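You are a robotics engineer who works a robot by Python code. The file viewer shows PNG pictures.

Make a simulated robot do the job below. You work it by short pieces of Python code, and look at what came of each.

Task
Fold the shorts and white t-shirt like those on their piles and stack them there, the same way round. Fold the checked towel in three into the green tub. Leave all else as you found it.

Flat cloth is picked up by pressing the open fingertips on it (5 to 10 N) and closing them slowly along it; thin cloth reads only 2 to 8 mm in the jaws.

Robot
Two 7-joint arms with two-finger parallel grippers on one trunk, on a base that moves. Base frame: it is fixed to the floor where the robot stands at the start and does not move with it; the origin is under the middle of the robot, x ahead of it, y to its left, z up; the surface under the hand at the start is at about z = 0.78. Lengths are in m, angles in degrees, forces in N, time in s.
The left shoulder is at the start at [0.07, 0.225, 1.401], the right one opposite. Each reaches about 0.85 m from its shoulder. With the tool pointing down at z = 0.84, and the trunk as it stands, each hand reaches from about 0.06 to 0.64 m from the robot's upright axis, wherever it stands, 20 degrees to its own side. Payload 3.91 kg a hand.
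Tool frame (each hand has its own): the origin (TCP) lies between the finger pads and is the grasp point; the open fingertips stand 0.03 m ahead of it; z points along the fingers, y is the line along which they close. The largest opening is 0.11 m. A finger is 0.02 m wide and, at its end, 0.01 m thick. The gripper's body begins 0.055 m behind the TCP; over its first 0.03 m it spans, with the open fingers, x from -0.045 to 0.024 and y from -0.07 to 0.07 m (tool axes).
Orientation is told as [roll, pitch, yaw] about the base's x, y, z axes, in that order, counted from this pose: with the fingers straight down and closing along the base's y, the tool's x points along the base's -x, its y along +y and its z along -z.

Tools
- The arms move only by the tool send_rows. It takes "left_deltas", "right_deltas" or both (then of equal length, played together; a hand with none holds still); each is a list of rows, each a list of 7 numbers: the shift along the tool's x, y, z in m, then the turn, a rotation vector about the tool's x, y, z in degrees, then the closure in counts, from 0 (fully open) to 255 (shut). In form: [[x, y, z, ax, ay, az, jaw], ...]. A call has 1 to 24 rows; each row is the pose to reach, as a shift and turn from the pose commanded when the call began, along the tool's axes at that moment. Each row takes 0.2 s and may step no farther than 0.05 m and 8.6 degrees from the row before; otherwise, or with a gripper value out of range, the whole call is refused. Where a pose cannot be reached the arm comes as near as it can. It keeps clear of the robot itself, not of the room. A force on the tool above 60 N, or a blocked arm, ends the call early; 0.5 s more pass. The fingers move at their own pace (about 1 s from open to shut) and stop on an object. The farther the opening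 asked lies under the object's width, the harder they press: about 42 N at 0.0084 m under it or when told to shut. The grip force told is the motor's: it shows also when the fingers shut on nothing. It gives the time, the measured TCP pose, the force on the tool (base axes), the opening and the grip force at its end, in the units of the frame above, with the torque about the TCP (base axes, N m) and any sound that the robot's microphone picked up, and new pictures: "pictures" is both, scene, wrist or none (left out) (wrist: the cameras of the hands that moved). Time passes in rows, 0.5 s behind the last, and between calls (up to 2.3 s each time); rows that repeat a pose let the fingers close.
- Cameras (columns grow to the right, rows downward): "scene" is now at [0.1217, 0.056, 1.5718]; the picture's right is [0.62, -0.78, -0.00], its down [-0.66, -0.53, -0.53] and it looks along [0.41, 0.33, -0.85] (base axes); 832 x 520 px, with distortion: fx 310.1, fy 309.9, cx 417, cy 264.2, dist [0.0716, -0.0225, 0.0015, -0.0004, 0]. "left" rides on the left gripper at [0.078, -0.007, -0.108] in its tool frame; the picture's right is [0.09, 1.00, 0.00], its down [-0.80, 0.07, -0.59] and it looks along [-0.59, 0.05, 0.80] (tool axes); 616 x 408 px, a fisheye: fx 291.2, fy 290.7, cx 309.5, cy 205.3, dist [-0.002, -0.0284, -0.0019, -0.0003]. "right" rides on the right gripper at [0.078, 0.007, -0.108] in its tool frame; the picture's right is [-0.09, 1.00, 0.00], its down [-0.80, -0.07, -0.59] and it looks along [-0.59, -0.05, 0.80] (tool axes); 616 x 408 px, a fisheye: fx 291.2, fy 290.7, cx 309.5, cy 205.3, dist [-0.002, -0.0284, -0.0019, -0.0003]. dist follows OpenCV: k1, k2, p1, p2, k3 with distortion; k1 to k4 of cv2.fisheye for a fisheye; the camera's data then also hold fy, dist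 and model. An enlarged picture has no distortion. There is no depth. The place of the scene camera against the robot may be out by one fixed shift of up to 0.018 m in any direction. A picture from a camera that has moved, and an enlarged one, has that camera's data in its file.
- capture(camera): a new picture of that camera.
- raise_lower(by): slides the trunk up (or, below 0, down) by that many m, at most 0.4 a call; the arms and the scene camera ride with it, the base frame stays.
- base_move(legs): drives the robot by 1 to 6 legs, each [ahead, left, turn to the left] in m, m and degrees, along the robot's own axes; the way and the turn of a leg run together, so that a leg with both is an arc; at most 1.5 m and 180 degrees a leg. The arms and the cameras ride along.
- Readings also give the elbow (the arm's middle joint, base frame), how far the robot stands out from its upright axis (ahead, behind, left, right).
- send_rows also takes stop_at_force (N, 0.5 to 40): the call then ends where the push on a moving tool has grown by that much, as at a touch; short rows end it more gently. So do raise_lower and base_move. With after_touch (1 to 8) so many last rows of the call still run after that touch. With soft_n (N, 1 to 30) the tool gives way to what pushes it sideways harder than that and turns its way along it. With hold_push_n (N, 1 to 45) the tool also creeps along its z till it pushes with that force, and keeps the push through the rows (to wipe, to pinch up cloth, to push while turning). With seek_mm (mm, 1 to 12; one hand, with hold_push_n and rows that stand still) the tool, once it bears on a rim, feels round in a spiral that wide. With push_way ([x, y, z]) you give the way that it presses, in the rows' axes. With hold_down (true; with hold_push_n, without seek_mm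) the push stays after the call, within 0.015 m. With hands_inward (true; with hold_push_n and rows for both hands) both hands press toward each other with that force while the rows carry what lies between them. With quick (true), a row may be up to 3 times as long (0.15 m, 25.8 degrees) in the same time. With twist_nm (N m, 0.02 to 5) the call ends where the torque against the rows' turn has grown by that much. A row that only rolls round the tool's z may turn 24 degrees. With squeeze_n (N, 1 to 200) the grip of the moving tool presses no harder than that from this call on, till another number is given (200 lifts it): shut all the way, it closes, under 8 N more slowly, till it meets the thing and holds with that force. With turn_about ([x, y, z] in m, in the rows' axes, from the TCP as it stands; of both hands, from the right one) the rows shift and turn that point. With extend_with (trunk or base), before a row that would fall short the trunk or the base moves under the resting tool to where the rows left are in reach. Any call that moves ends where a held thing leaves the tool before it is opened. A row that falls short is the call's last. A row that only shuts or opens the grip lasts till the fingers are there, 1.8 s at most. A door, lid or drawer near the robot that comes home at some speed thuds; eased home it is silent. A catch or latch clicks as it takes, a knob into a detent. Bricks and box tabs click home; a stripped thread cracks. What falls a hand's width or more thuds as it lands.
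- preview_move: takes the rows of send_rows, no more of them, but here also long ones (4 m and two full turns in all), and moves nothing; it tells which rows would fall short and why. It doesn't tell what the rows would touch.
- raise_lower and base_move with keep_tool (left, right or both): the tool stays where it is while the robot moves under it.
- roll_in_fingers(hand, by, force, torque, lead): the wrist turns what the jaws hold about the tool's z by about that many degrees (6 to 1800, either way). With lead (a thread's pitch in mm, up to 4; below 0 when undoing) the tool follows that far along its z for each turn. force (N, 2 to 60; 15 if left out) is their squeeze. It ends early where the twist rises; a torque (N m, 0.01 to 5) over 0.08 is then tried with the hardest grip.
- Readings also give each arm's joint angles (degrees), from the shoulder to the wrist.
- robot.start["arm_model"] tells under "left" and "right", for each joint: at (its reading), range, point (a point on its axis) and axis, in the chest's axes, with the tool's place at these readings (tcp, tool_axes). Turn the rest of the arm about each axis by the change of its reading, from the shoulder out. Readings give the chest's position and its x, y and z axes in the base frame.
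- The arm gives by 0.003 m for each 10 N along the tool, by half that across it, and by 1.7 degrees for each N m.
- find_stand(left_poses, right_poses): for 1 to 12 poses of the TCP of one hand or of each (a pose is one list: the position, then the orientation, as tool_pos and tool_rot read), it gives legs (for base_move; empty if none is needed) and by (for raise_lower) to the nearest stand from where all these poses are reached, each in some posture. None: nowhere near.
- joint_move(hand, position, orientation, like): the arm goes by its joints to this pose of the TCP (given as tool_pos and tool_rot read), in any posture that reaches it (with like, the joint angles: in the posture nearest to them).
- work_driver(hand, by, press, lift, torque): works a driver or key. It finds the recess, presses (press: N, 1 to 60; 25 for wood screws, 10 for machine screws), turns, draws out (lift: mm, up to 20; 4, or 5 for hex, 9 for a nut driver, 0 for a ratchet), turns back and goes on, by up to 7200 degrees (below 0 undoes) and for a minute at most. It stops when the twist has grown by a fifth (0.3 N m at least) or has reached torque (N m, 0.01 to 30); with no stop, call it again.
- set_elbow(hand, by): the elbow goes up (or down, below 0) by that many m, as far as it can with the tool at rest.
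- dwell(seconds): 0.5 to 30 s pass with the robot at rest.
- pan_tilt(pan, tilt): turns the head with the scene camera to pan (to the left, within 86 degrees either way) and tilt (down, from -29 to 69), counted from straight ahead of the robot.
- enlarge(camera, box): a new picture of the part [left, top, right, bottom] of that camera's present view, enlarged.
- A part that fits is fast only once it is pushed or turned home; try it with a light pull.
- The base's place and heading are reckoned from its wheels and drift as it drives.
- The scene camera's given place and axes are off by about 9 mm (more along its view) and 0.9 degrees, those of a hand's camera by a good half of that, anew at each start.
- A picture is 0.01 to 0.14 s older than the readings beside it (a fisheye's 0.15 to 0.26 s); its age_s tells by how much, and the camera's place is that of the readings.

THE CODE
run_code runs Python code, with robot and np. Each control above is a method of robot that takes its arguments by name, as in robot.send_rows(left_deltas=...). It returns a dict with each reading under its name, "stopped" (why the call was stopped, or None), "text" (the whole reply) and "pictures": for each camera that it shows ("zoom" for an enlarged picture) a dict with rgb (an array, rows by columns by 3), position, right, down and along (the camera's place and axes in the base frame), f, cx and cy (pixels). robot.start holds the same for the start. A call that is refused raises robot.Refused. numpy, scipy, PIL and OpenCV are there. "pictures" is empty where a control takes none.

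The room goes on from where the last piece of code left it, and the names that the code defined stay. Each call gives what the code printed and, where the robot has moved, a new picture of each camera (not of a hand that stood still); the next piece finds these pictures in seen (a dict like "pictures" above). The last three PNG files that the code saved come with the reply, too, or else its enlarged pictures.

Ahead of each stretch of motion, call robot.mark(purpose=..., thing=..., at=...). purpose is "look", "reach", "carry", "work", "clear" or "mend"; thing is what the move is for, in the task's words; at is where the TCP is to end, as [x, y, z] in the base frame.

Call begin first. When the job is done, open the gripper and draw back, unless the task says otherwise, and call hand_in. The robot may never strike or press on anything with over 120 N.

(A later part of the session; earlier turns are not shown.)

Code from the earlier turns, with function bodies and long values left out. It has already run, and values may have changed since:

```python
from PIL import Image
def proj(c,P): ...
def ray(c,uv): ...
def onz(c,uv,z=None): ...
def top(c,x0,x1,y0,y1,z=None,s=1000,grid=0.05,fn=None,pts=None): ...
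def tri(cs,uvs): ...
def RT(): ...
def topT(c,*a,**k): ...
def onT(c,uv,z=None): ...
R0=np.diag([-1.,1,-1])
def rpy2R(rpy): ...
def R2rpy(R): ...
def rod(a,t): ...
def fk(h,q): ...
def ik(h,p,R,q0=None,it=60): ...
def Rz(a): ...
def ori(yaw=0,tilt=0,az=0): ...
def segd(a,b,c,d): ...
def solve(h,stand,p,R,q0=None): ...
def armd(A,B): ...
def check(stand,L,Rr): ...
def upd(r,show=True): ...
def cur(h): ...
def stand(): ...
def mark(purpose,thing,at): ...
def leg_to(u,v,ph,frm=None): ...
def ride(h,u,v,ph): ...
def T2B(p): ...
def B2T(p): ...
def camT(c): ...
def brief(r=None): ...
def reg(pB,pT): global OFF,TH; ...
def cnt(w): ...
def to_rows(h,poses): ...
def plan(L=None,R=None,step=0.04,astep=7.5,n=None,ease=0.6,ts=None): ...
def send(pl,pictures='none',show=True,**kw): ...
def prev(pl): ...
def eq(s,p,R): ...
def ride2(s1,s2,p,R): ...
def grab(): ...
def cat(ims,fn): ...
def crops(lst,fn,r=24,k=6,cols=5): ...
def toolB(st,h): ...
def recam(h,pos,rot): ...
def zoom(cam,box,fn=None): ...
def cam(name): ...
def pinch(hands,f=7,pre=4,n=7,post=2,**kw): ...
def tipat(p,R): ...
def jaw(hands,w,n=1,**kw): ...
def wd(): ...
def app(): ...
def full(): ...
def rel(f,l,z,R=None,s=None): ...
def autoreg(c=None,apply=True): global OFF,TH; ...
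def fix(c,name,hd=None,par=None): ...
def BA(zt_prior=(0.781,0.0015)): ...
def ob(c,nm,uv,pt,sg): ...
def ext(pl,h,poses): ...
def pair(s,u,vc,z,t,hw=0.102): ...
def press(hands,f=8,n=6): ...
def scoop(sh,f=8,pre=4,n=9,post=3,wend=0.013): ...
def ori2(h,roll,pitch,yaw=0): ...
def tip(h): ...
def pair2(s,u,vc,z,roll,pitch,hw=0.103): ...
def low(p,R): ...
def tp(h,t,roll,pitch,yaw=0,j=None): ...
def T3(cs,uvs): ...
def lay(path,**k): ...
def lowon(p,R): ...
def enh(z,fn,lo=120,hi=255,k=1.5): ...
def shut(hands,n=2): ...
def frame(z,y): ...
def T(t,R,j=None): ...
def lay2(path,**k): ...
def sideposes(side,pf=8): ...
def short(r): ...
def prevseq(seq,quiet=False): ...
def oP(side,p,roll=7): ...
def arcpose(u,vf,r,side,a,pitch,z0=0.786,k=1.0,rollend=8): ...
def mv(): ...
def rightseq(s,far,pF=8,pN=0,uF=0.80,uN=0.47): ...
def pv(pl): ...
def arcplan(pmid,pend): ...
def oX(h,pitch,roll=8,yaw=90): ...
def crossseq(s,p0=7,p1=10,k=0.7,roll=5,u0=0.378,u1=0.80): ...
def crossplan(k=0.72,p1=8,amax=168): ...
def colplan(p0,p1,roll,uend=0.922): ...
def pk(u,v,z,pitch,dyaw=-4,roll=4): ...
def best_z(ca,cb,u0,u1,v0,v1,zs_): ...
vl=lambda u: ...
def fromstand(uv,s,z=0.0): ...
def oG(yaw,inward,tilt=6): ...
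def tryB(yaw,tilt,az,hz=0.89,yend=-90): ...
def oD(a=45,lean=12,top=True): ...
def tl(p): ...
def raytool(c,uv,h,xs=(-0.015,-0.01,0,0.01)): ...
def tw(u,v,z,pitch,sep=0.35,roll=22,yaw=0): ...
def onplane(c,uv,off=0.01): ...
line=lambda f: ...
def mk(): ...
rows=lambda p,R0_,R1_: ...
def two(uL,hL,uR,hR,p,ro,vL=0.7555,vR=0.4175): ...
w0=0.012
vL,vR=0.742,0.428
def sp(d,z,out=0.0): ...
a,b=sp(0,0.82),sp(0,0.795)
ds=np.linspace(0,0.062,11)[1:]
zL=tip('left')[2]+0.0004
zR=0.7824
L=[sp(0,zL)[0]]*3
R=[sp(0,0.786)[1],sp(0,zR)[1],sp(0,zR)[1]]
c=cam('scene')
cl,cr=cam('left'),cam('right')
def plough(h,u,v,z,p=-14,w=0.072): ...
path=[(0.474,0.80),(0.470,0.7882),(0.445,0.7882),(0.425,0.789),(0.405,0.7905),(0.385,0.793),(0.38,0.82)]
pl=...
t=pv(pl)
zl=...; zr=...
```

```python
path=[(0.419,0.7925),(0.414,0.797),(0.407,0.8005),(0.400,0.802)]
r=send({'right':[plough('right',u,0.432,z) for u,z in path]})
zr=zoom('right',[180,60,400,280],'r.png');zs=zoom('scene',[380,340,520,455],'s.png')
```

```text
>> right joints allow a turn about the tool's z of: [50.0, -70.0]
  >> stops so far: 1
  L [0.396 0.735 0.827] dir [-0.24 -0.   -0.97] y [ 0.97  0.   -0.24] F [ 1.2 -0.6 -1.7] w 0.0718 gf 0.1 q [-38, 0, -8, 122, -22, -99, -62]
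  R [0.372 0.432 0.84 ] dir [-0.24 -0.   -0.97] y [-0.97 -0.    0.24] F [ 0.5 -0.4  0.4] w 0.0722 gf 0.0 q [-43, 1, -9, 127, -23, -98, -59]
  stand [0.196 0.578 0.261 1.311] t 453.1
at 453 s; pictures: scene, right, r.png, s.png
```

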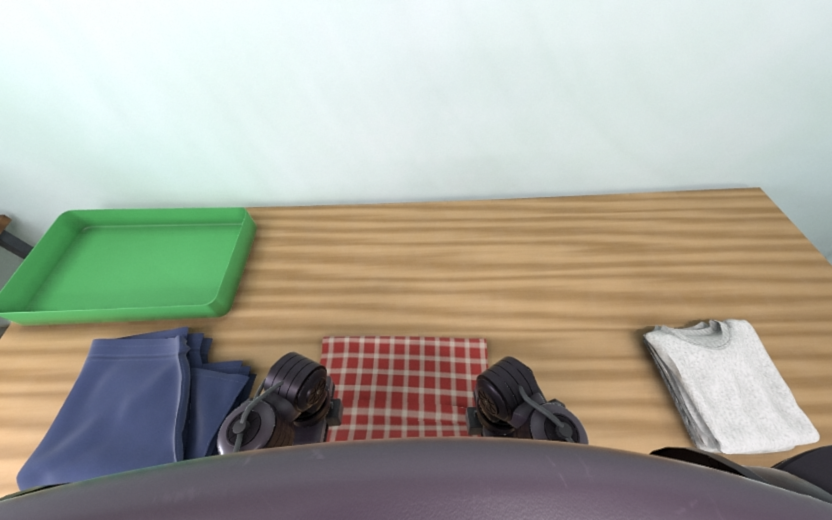

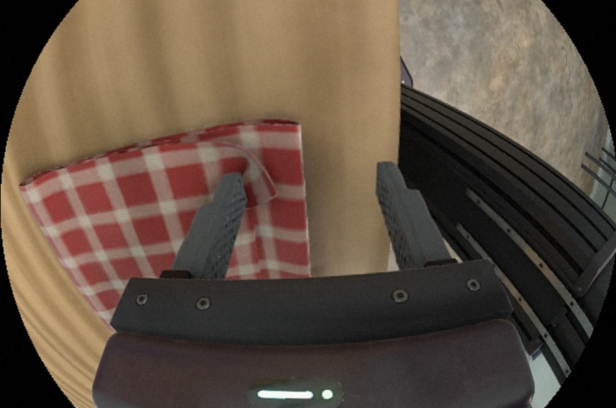

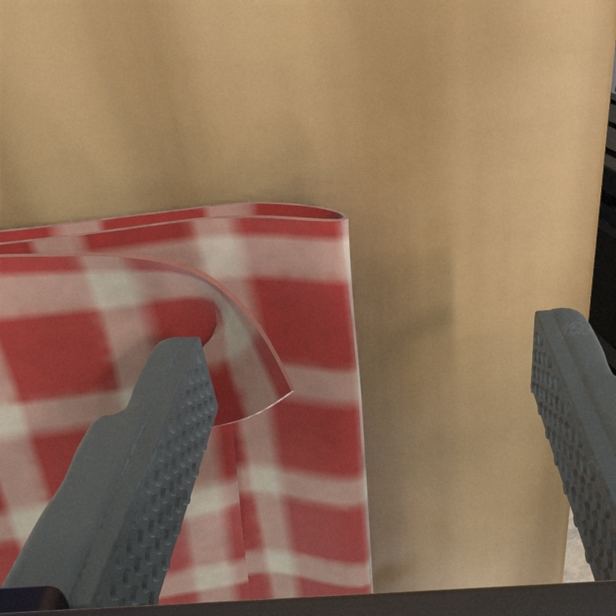

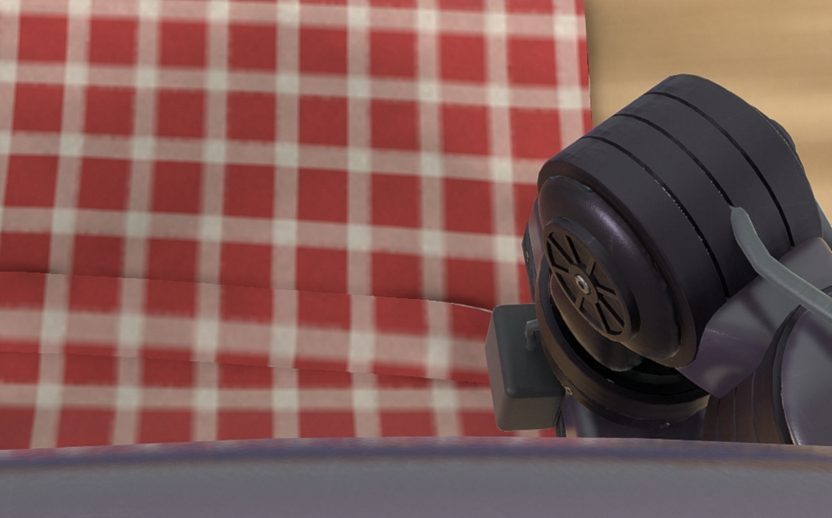

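```python
zs=zoom('scene',[310,370,490,450]);zrr=zoom('right',[150,80,370,300]);zll=zoom('left',[260,40,500,280])
I=[topT(x,0.36,0.50,0.38,0.79,z=0.792,s=2600) for x in (zs,zrr,zll)]
J=Image.new('RGB',(I[0].width,sum(i.height for i in I)))
for k,i in enumerate(I):J.paste(i,(0,k*i.height))
J.save('t.png')
def plough2(h,u,v,z,p=-10,w=0.05,yaw=0):
    R=Rz(yaw)@oX(h,p,0);y=R[:,1]*np.sign(R[0,1])
    return T(np.array([u,v,z])-y*w/2,R,cnt(w))
for yaw in (0,-20):
    Rr=[plough2('right',0.415+0.012*f,0.44+0.32*f,0.793,-10,0.072,yaw*min(1,f*5)) for f in np.linspace(0,1,12)]
    Ll=[T([0.42+0.03*f,0.735+0.22*min(1,f*1.3),0.80+0.12*min(1,f*3+0.2)],oX('left',-14+20*f,15*f),cnt(0.04)) for f in np.linspace(0,1,12)]
    print(yaw,pv({'left':Ll,'right':Rr}))
```

```text
0 left hand would fall short: row 4, 6, 7, 8, 9, 10, 11, 12 (row 4: joint 6 at its end (1 is at the shoulder); short by 0.003 m and 0.0 degrees; another posture of the arm 
-20 left hand would fall short: row 4, 6, 7, 8, 9, 10, 11, 12 (row 4: joint 6 at its end (1 is at the shoulder); short by 0.003 m and 0.0 degrees; another posture of the arm
at 453 s; pictures: scene, t.png
```

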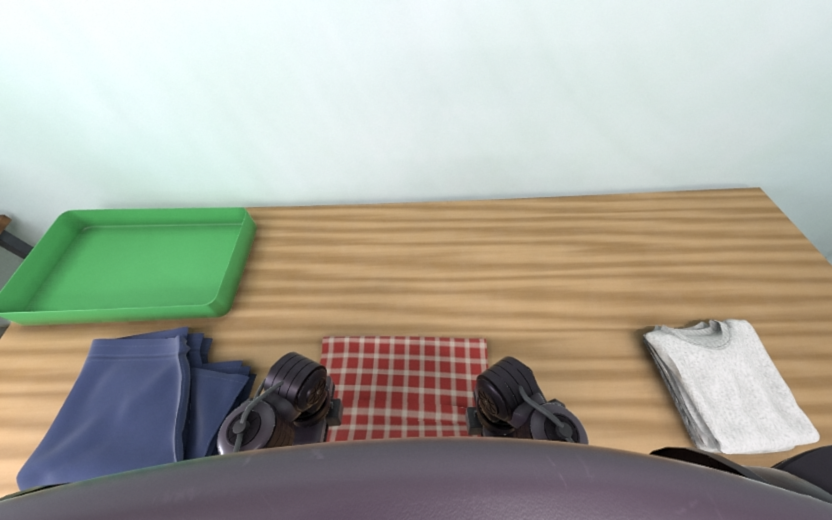

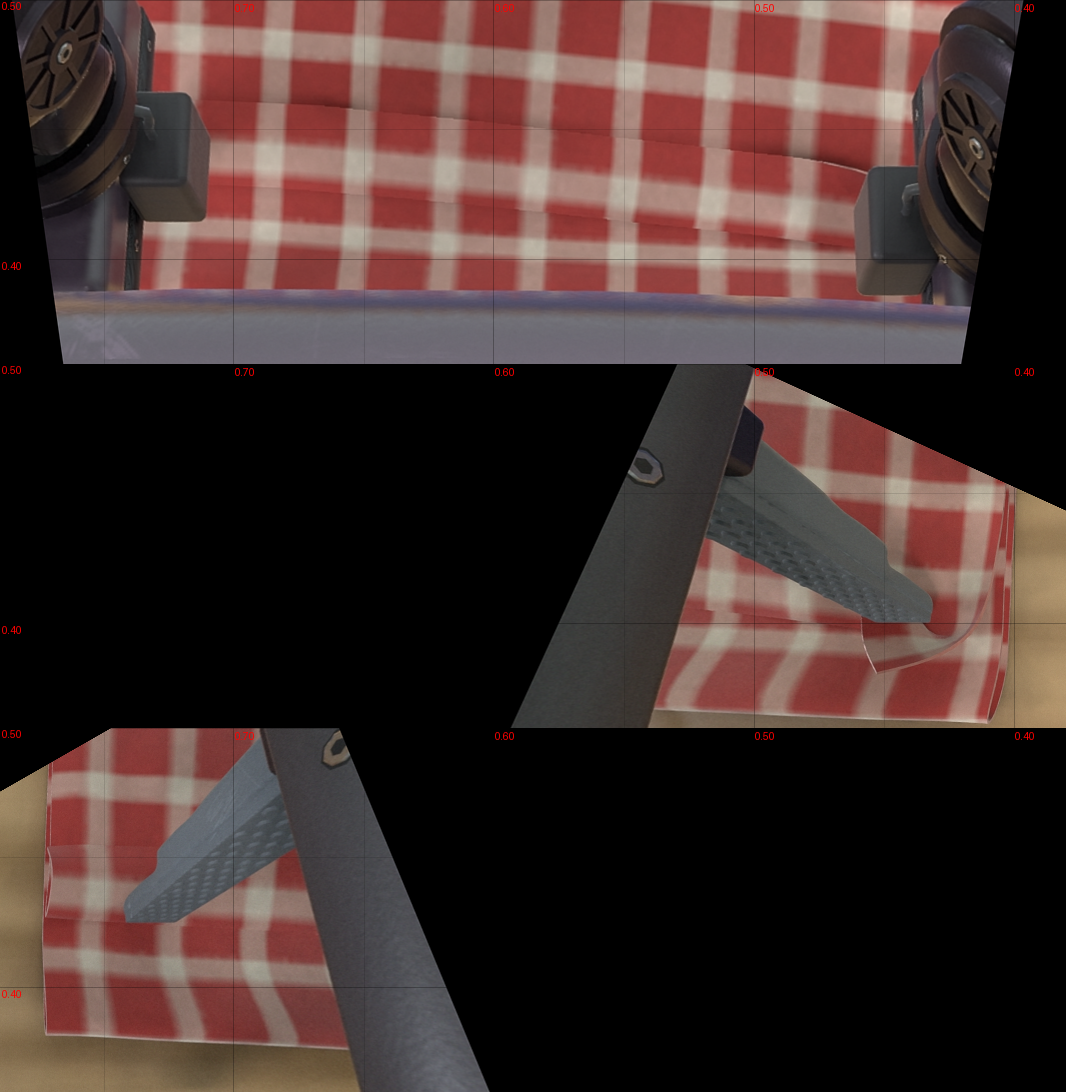

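```python
cu=lambda v:np.interp(v,[0.43,0.46,0.55,0.65,0.70,0.80],[0.398,0.401,0.412,0.421,0.424,0.428])+0.004
def zp(v,z=0.796): return plough2('right',cu(v),v,z,-10,0.072,-20*np.clip((v-0.432)/0.05,0,1))
Lw=[T([0.395,0.745,0.84],oX('left',-8,0),cnt(0.05)),T([0.42,0.83,0.875],oX('left',5,0),cnt(0.035)),T([0.44,0.93,0.885],oX('left',10,0),cnt(0.035))]
pL=plan(L=Lw,n=10,ease=0.3)
vs=np.linspace(0.438,0.56,len(pL['left']));zz=np.interp(vs,[0.432,0.46],[0.802,0.796])
pl={'left':pL['left'],'right':[zp(v,z) for v,z in zip(vs,zz)]}
vs2=np.linspace(0.58,0.79,10)
t=pv({'left':pl['left']+[pl['left'][-1]]*10,'right':pl['right']+[zp(v) for v in vs2]});print(t)
if t.startswith('every'):
    mark('mend','checked towel',zp(0.79)[0])
    r=send(pl)
    zr=zoom('right',[130,0,430,300],'r.png');zs=zoom('scene',[300,320,520,455],'s.png');zl=zoom('left',[130,130,430,330],'l.png')
```

```text
right hand would fall short: row 17, 18, 19, 20 (row 17: the arm would meet the robot's body; short by 0.006 m and 0.0 degrees; the last pose is in reach with the trunk m
at 453 s; pictures: scene
```

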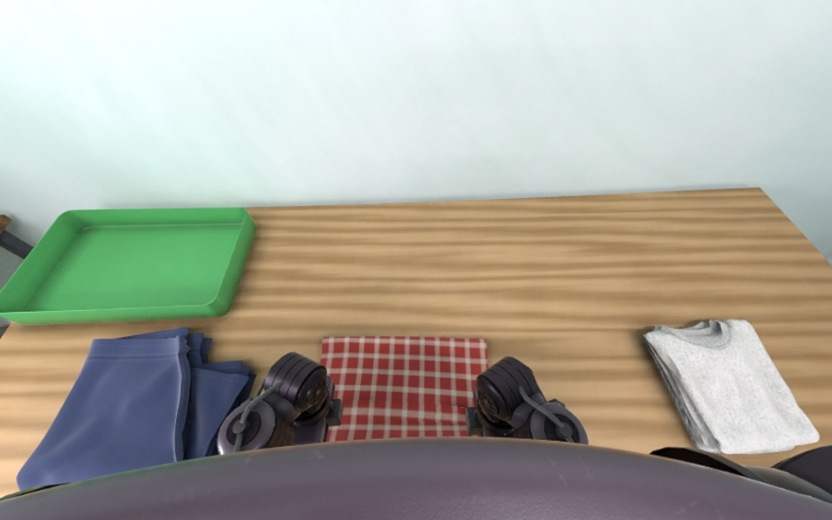

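```python
def zp(v,z=0.7965):
    R=Rz(-20*np.clip((v-0.432)/0.05,0,1))@oX('right',-10,0);R=ori(0,np.interp(v,[0.432,0.56,0.79],[0,8,22]),90)@R0.T@R
    y=R[:,1]*np.sign(R[0,1]);return T(np.array([cu(v),v,z])-y*0.036,R,cnt(0.072))
pl={'left':pL['left'],'right':[zp(v,z) for v,z in zip(vs,zz)]}
t=pv({'left':pl['left']+[pl['left'][-1]]*10,'right':pl['right']+[zp(v) for v in vs2]});print(t)
print([(p+0.03*R[:,2]-R[:,1]*np.sign(R[0,1])*0.036).round(3) for p,R,_ in (zp(0.5),zp(0.65),zp(0.79))])
if t.startswith('every'):
    mark('mend','checked towel',zp(0.79)[0])
    r=send(pl)
    zr=zoom('right',[130,0,430,300],'r.png');zs=zoom('scene',[300,320,520,455],'s.png');zl=zoom('left',[130,130,430,330],'l.png')
```

```text
right hand would fall short: row 18 (row 18: the arm would meet the robot's body; short by 0.023 m and 1.0 degrees; the last pose is in reach with the trunk moved by -0.2
[array([0.343, 0.523, 0.811]), array([0.358, 0.671, 0.814]), array([0.365, 0.808, 0.817])]
at 453 s; pictures: scene
```

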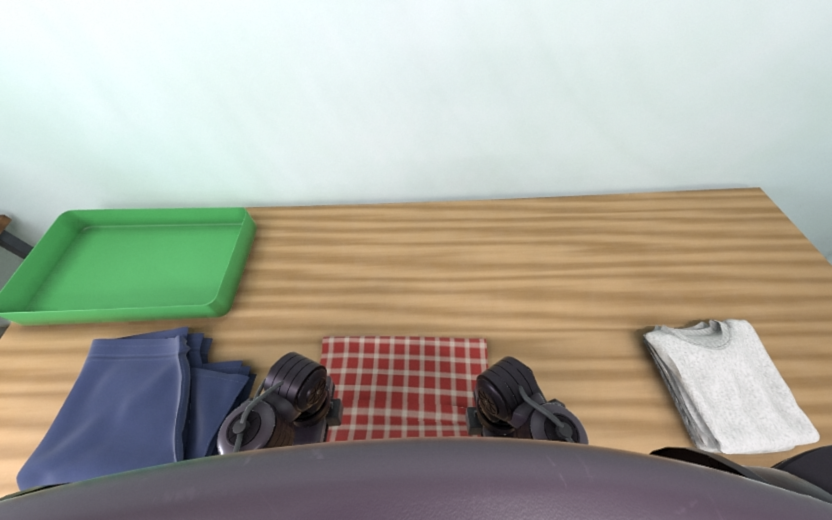

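```python
t=pv(pl);print(t)
if t.startswith('every'):
    mark('mend','checked towel',zp(0.79)[0])
    r=send(pl)
    zr=zoom('right',[130,0,430,300],'r.png');zs=zoom('scene',[300,320,520,455],'s.png');zl=zoom('left',[130,130,430,330],'l.png')
```

```text
every row is in reach
  >> left joints allow a turn about the tool's z of: [0.0, -110.0]
  >> right joints allow a turn about the tool's z of: [270.0, -100.0]
  >> stops so far: 1
  L [0.435 0.931 0.914] dir [ 0.17 -0.   -0.99] y [ 0.99 -0.    0.17] F [ 1.5  0.6 -2.6] w 0.0353 gf 0.1 q [-32, -10, 17, 136, 58, -96, -168]
  R [0.39  0.566 0.832] dir [-0.16  0.2  -0.97] y [-0.92  0.31  0.22] F [-1.2 -1.8  0.9] w 0.0722 gf 0.2 q [-35, 2, -27, 119, -14, -90, -32]
  stand [0.196 0.578 0.261 1.31 ] t 456.8
at 457 s; pictures: scene, right, left, r.png, s.png, l.png
```

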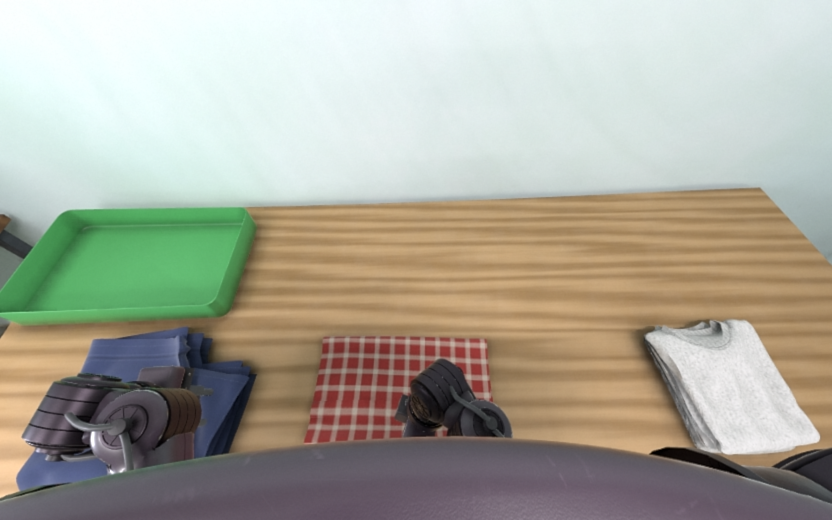

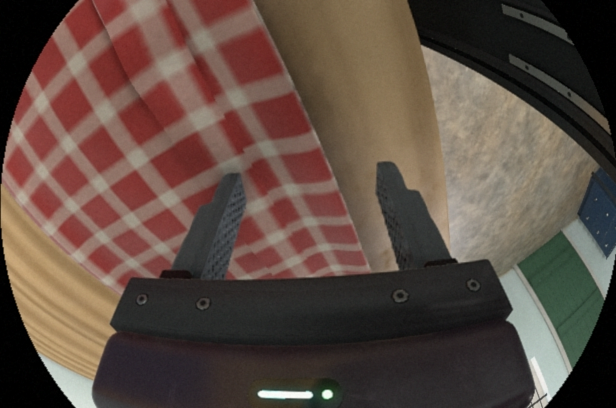

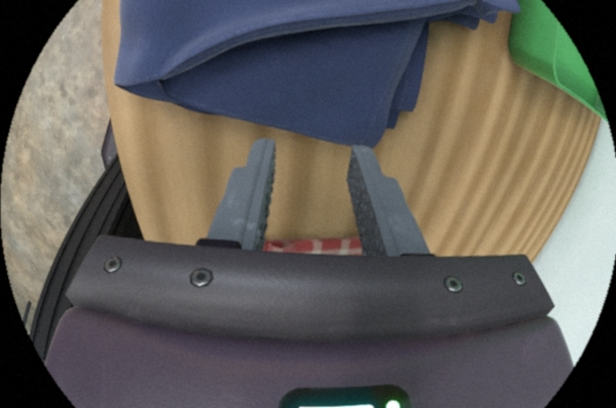

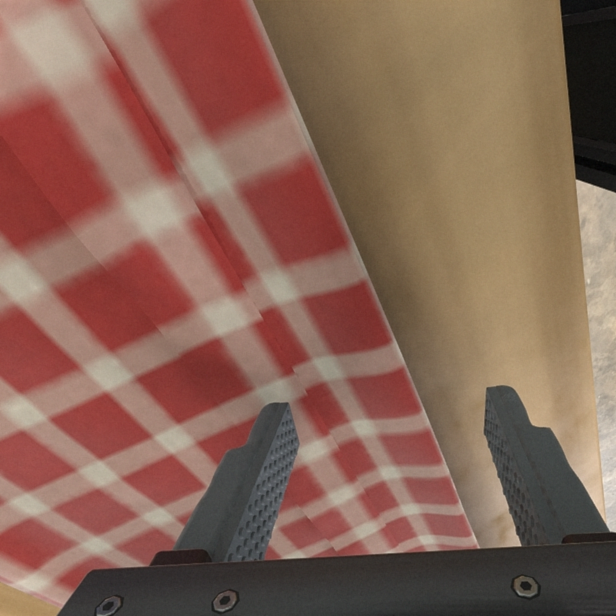

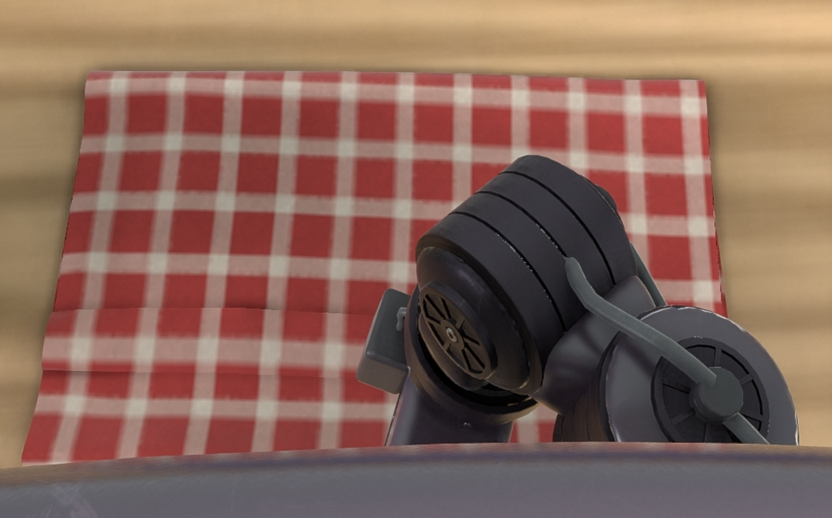

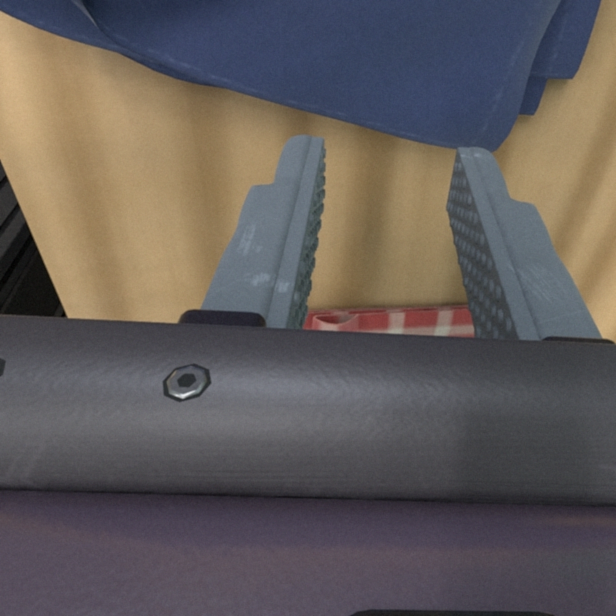

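```python
w=0.05
Rw=[T(tip('right')+[0,0,0.02],cur('right')[1],cnt(0.06)),plough('right',0.465,0.47,0.825,-12,w),plough('right',0.462,0.424,0.808,-14,w)]
Lw=[T([0.44,0.90,0.885],oX('left',10,0)),T([0.45,0.78,0.86],oX('left',0,0),cnt(w)),plough('left',0.475,0.68,0.83,-10,w)]
pl=plan(L=Lw,R=Rw,step=0.035)
t=pv(pl);print(t)
if t.startswith('every'):
    mark('mend','checked towel',Rw[-1][0])
    r=send(pl)
    zr=zoom('right',[200,70,420,250]);zl=zoom('left',[200,0,420,250]);cat([Image.fromarray(zl['rgb']),Image.fromarray(zr['rgb'])],'w.png')
    topT(zr,0.36,0.48,0.385,0.505,z=0.791,s=5000,fn='t.png')
```

```text
every row is in reach
  >> left joints allow a turn about the tool's z of: [120.0, -30.0]
  >> right joints allow a turn about the tool's z of: [40.0, -20.0]
  >> stops so far: 1
  L [0.457 0.679 0.864] dir [-0.17  0.   -0.99] y [ 0.99 -0.   -0.17] F [ 0.6  0.2 -1.2] w 0.0494 gf 0.0 q [-12, 19, -44, 119, 43, -108, -86]
  R [0.444 0.423 0.843] dir [-0.24 -0.   -0.97] y [-0.97  0.    0.24] F [-0.3  0.7  1.5] w 0.0507 gf 0.1 q [-30, -5, -4, 120, -22, -106, -66]
  stand [0.196 0.578 0.261 1.31 ] t 459.1
at 459 s; pictures: scene, right, left, w.png, t.png
```

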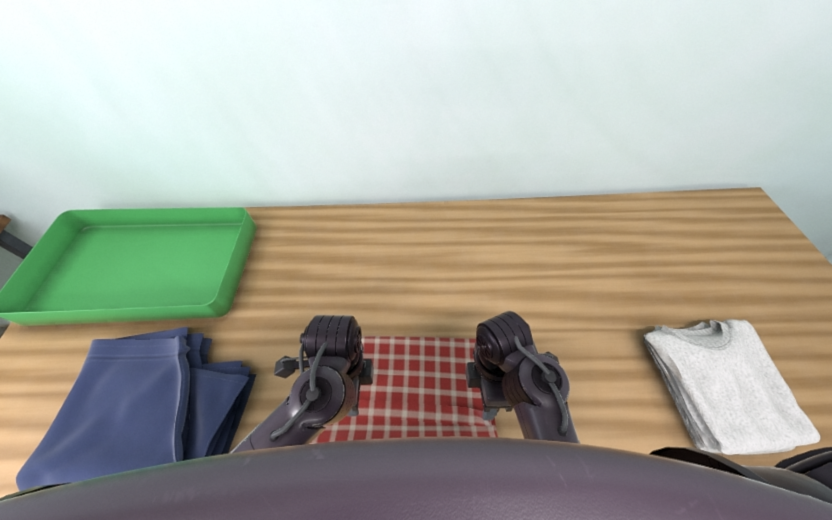

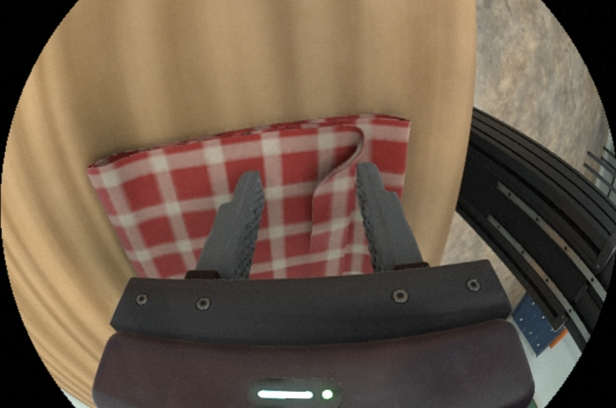

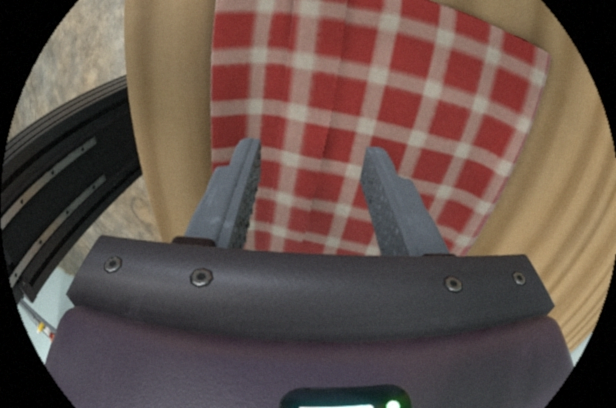

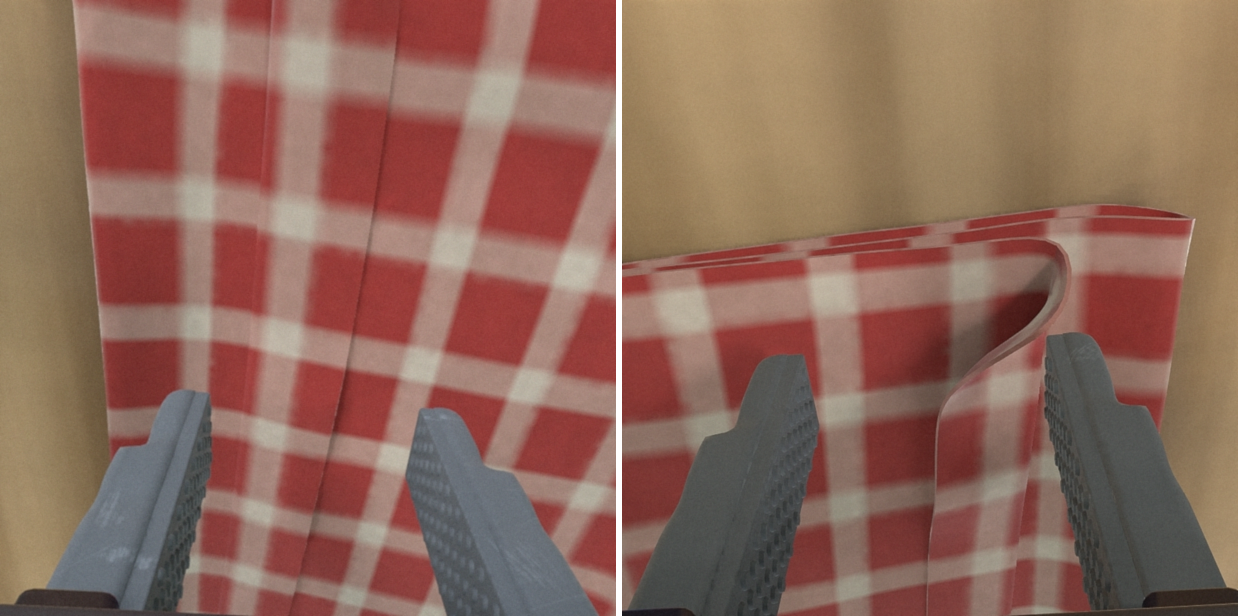

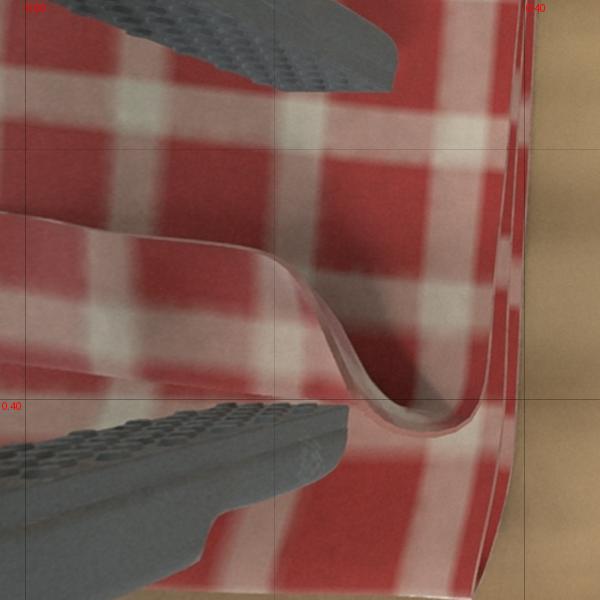

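```python
vR=0.419
rows=[plough('right',u,vR,z,p,ww) for u,z,p,ww in [(0.45,0.801,-13,0.05),(0.438,0.797,-12,0.05),(0.424,0.798,-11,0.05),(0.412,0.800,-10,0.048),(0.404,0.801,-8,0.04),(0.402,0.801,-6,0.028),(0.401,0.801,-5,0.016)]]
e=plough('right',0.400,vR,0.801,-5,0.002);rows+=[(e[0],e[1],255)]*4
r=send({'right':rows})
zr=zoom('right',[200,70,420,250],'r.png')
```

```text
>> right joints allow a turn about the tool's z of: [290.0, -130.0]
  >> stops so far: 1
  L [0.457 0.679 0.864] dir [-0.17 -0.   -0.99] y [ 0.99 -0.   -0.17] F [ 1.1  0.1 -1.3] w 0.0494 gf 0.1 q [-12, 19, -44, 119, 43, -108, -86]
  R [0.402 0.419 0.831] dir [-0.09  0.   -1.  ] y [-1.    0.    0.09] F [-2.  -0.6  1. ] w 0.0013 gf 41.8 q [-42, 6, -8, 127, -23, -89, -57]
  stand [0.196 0.578 0.261 1.311] t 461.4
at 461 s; pictures: scene, right, r.png
```

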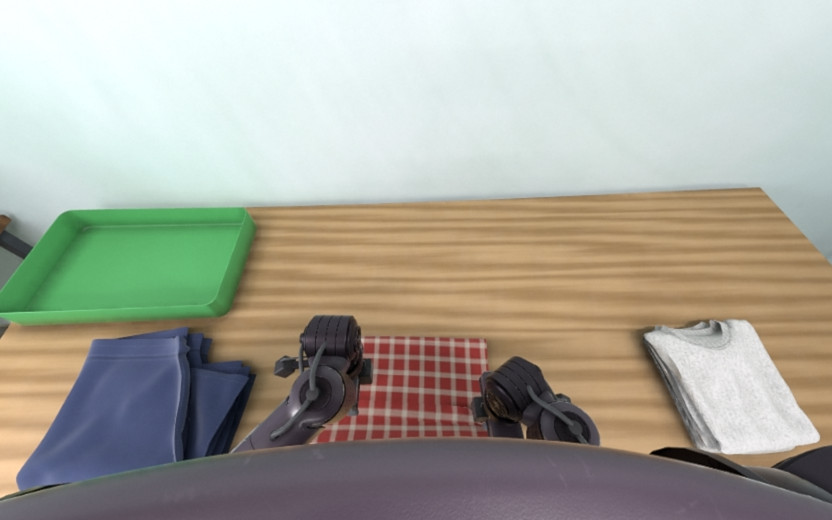

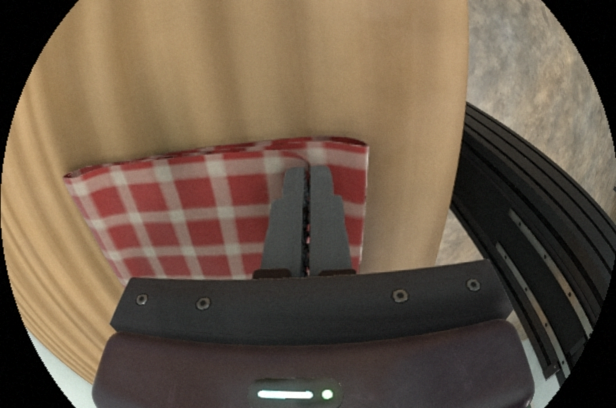

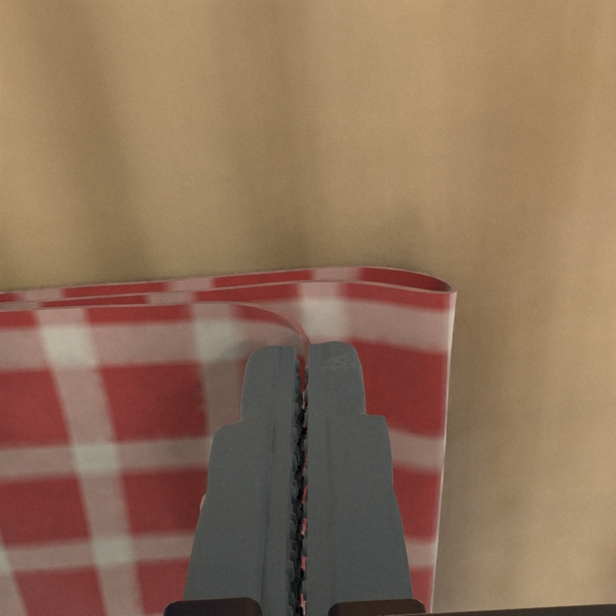

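```python
pl=plan(R=[T([0.402,0.418,0.832],oX('right',12,12))],L=[plough('left',0.472,0.62,0.815,-12,w)],n=4)
t=pv(pl);print(t)
if t.startswith('every'):
    r=send(pl)
    zr=zoom('right',[130,70,430,290]);zl=zoom('left',[200,40,440,260]);cat([Image.fromarray(zl['rgb']),Image.fromarray(zr['rgb'])],'w.png')
    zs=zoom('scene',[300,320,520,455],'s.png')
```

```text
every row is in reach
  >> left joints allow a turn about the tool's z of: [130.0, -30.0]
  >> right joints allow a turn about the tool's z of: [0.0, -170.0]
  >> stops so far: 1
  L [0.453 0.619 0.85 ] dir [-0.21  0.   -0.98] y [ 0.98  0.01 -0.21] F [ 1.5  1.6 -1.6] w 0.0494 gf 0.1 q [-7, 12, -51, 110, 41, -108, -78]
  R [0.396 0.411 0.861] dir [ 0.2   0.21 -0.96] y [-0.98 -0.   -0.21] F [ 0.8  0.4 -0.3] w 0.0013 gf 41.9 q [-58, -9, 9, 136, -40, -63, -65]
  stand [0.196 0.578 0.261 1.311] t 462.7
at 463 s; pictures: scene, right, left, w.png, s.png
```

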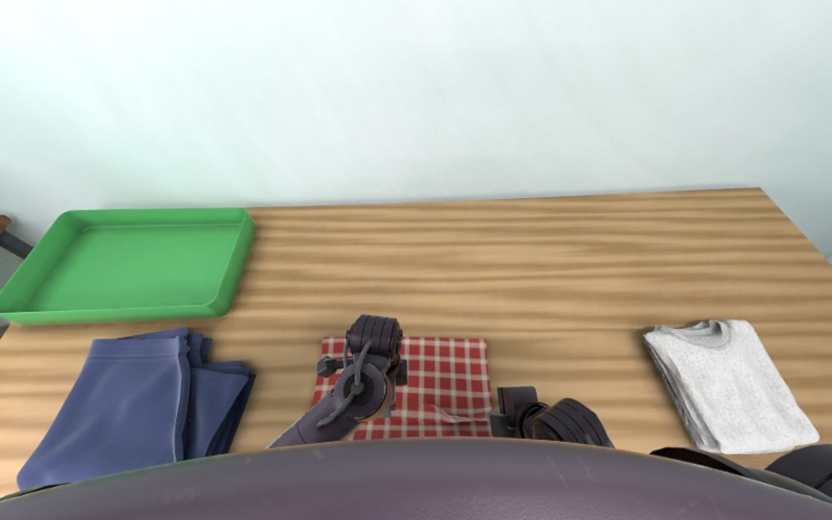

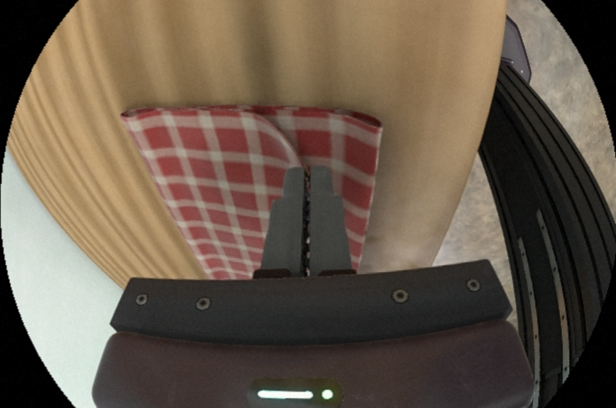

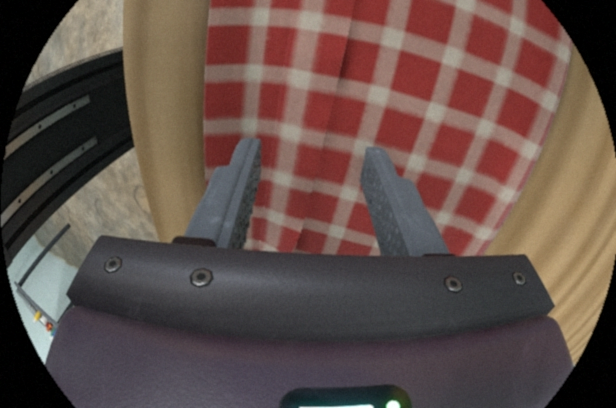

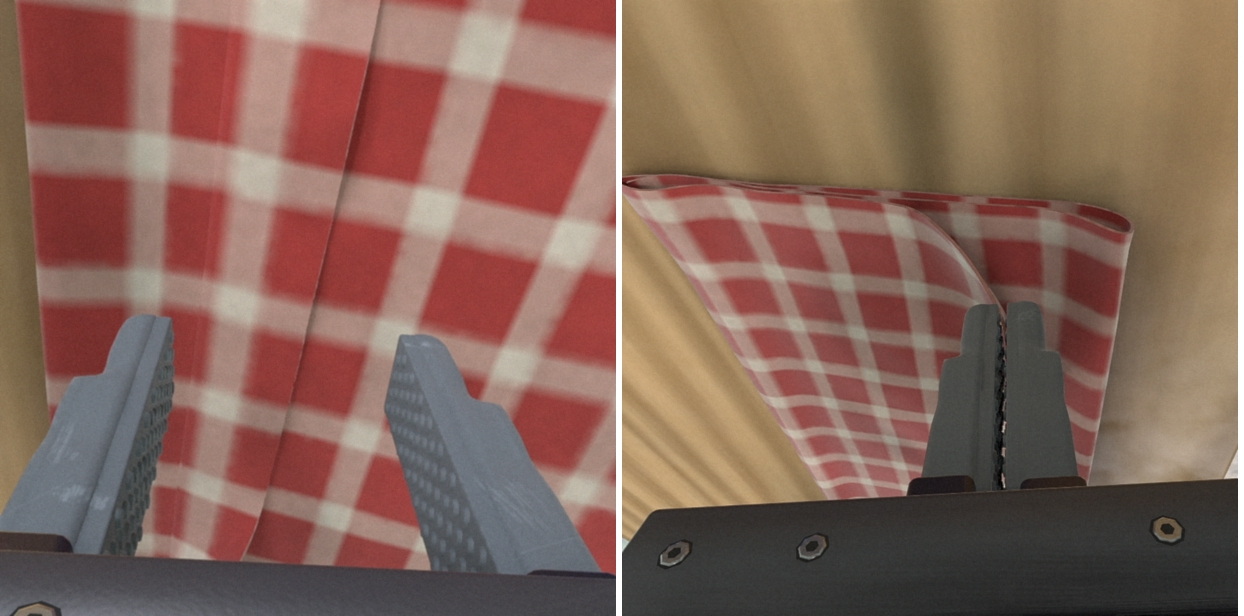

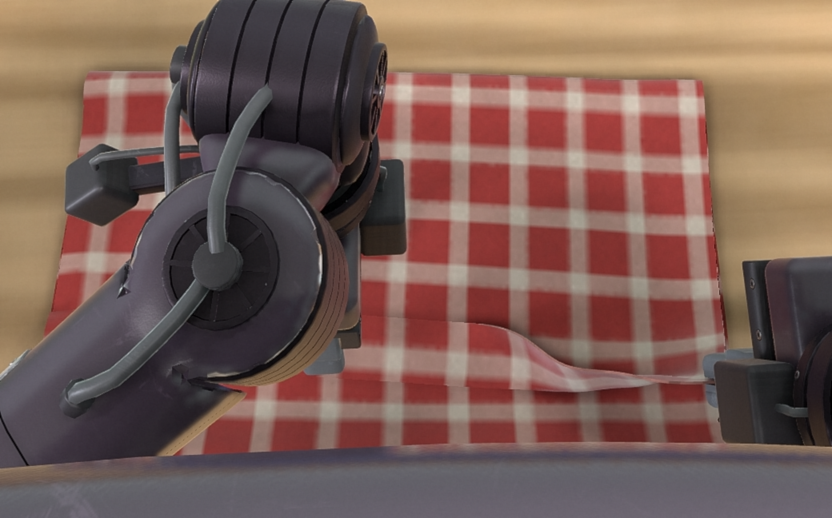

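```python
cr_=lambda v:np.interp(v,[0.43,0.50,0.55,0.65,0.70,0.80],[0.400,0.406,0.412,0.421,0.424,0.428])
def zl_(u,v,z=0.7888,yaw=-32,p=-14,w=0.065,roll=0):
    R=Rz(yaw)@oX('left',p,roll);y=R[:,1]*np.sign(R[0,1]);return T(np.array([u,v,z])-y*w/2,R,cnt(w))
entry=[zl_(0.468,0.56,0.815,-20),zl_(0.458,0.527,0.80),zl_(0.452,0.522,0.7892),zl_(0.435,0.522),zl_(cr_(0.525)+0.008,0.526)]
p1=plan(L=entry,step=0.02,ease=0.2)['left']
zipv=np.arange(0.54,0.755,0.015);p2=[zl_(cr_(v)+0.007,v) for v in zipv]
print(len(p1),len(p2),pv({'left':p1}),pv({'left':p1[::2]+p2}))
```

```text
7 15 every row is in reach every row is in reach
at 463 s; pictures: scene
```

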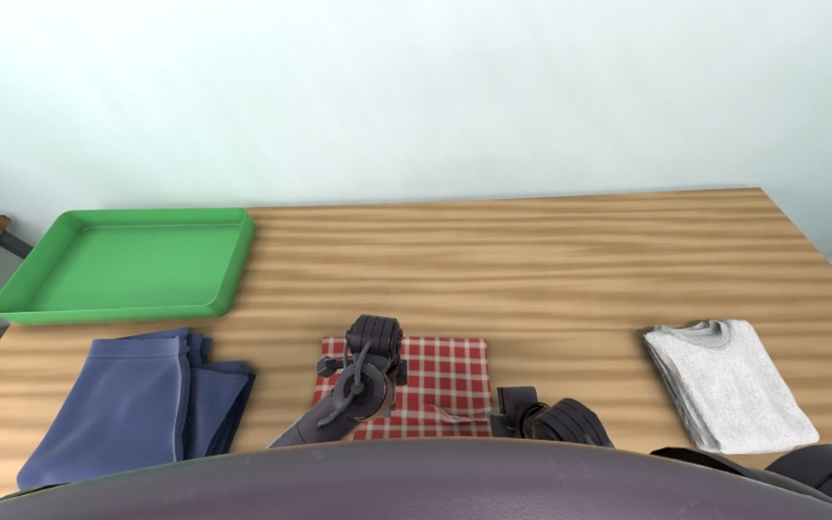

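```python
mark('mend','checked towel',p2[-1][0])
r=send({'left':p1+p2[:4]})
zl=zoom('left',[200,20,460,260],'l.png');zs=zoom('scene',[300,320,520,455],'s.png')
```

```text
>> left joints allow a turn about the tool's z of: [130.0, -40.0]
  >> stops so far: 1
  L [0.402 0.6   0.826] dir [-0.21  0.13 -0.97] y [ 0.82 -0.52 -0.24] F [-0.2 -0.8 -0.9] w 0.0654 gf 0.1 q [-7, 14, -60, 108, 29, -106, -90]
  R [0.396 0.412 0.861] dir [ 0.2   0.21 -0.96] y [-0.98 -0.   -0.2 ] F [0.3 0.3 0. ] w 0.0013 gf 41.7 q [-58, -9, 9, 136, -41, -63, -65]
  stand [0.196 0.578 0.261 1.31 ] t 465.3
at 465 s; pictures: scene, left, l.png, s.png
```

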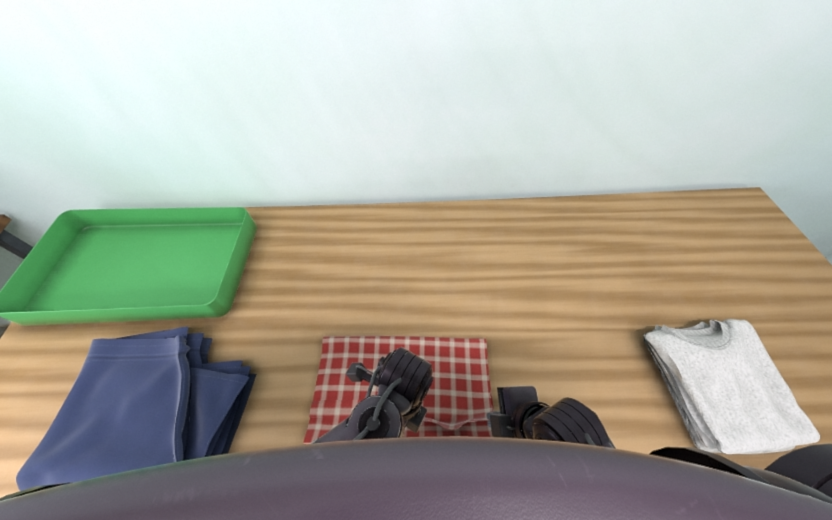

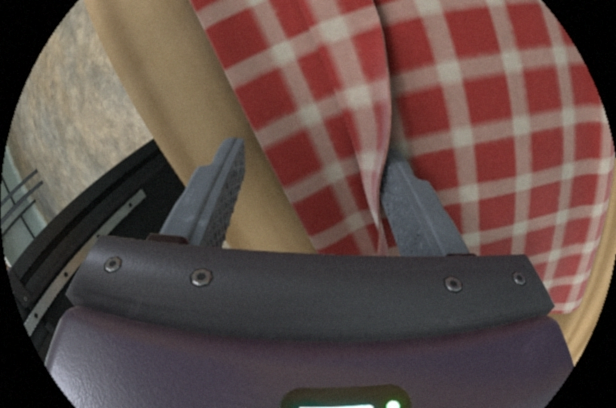

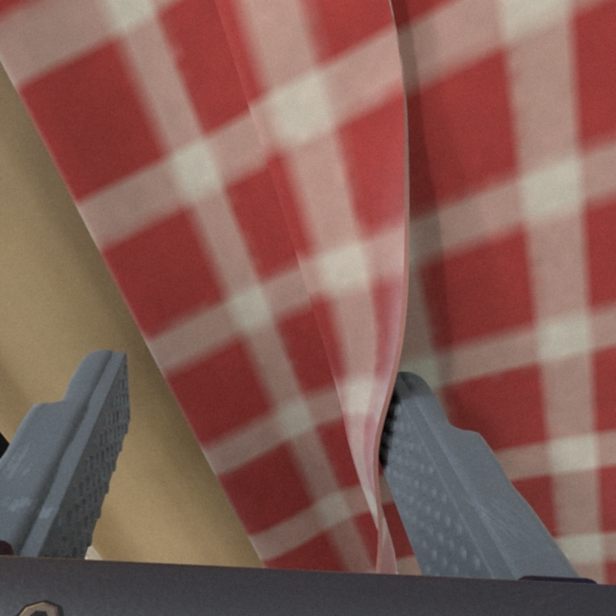

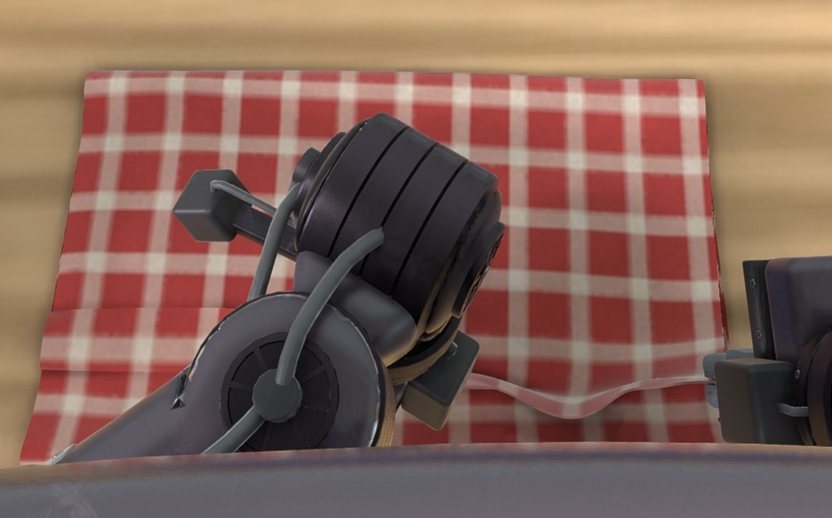

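```python
rest=p2[4:-1]+[zl_(cr_(0.745)+0.004,0.745,0.7892,-26),zl_(cr_(0.75)+0.0,0.751,0.791,-19,-12)]
t=pv({'left':rest});print(t)
if t.startswith('every'):
    r=send({'left':rest})
    zl=zoom('left',[200,20,460,260],'l.png');zs=zoom('scene',[300,320,520,455],'s.png')
```

```text
every row is in reach
  >> left joints allow a turn about the tool's z of: [110.0, -70.0]
  >> stops so far: 1
  L [0.402 0.759 0.827] dir [-0.19  0.07 -0.98] y [ 0.93 -0.32 -0.21] F [ 1.4  0.4 -0.7] w 0.0654 gf 0.1 q [-30, 23, -30, 122, 38, -99, -110]
  R [0.395 0.412 0.861] dir [ 0.2   0.21 -0.96] y [-0.98 -0.   -0.21] F [0.5 0.5 0.1] w 0.0013 gf 42.4 q [-58, -9, 9, 136, -41, -63, -65]
  stand [0.196 0.578 0.261 1.31 ] t 468.2
at 468 s; pictures: scene, left, l.png, s.png
```

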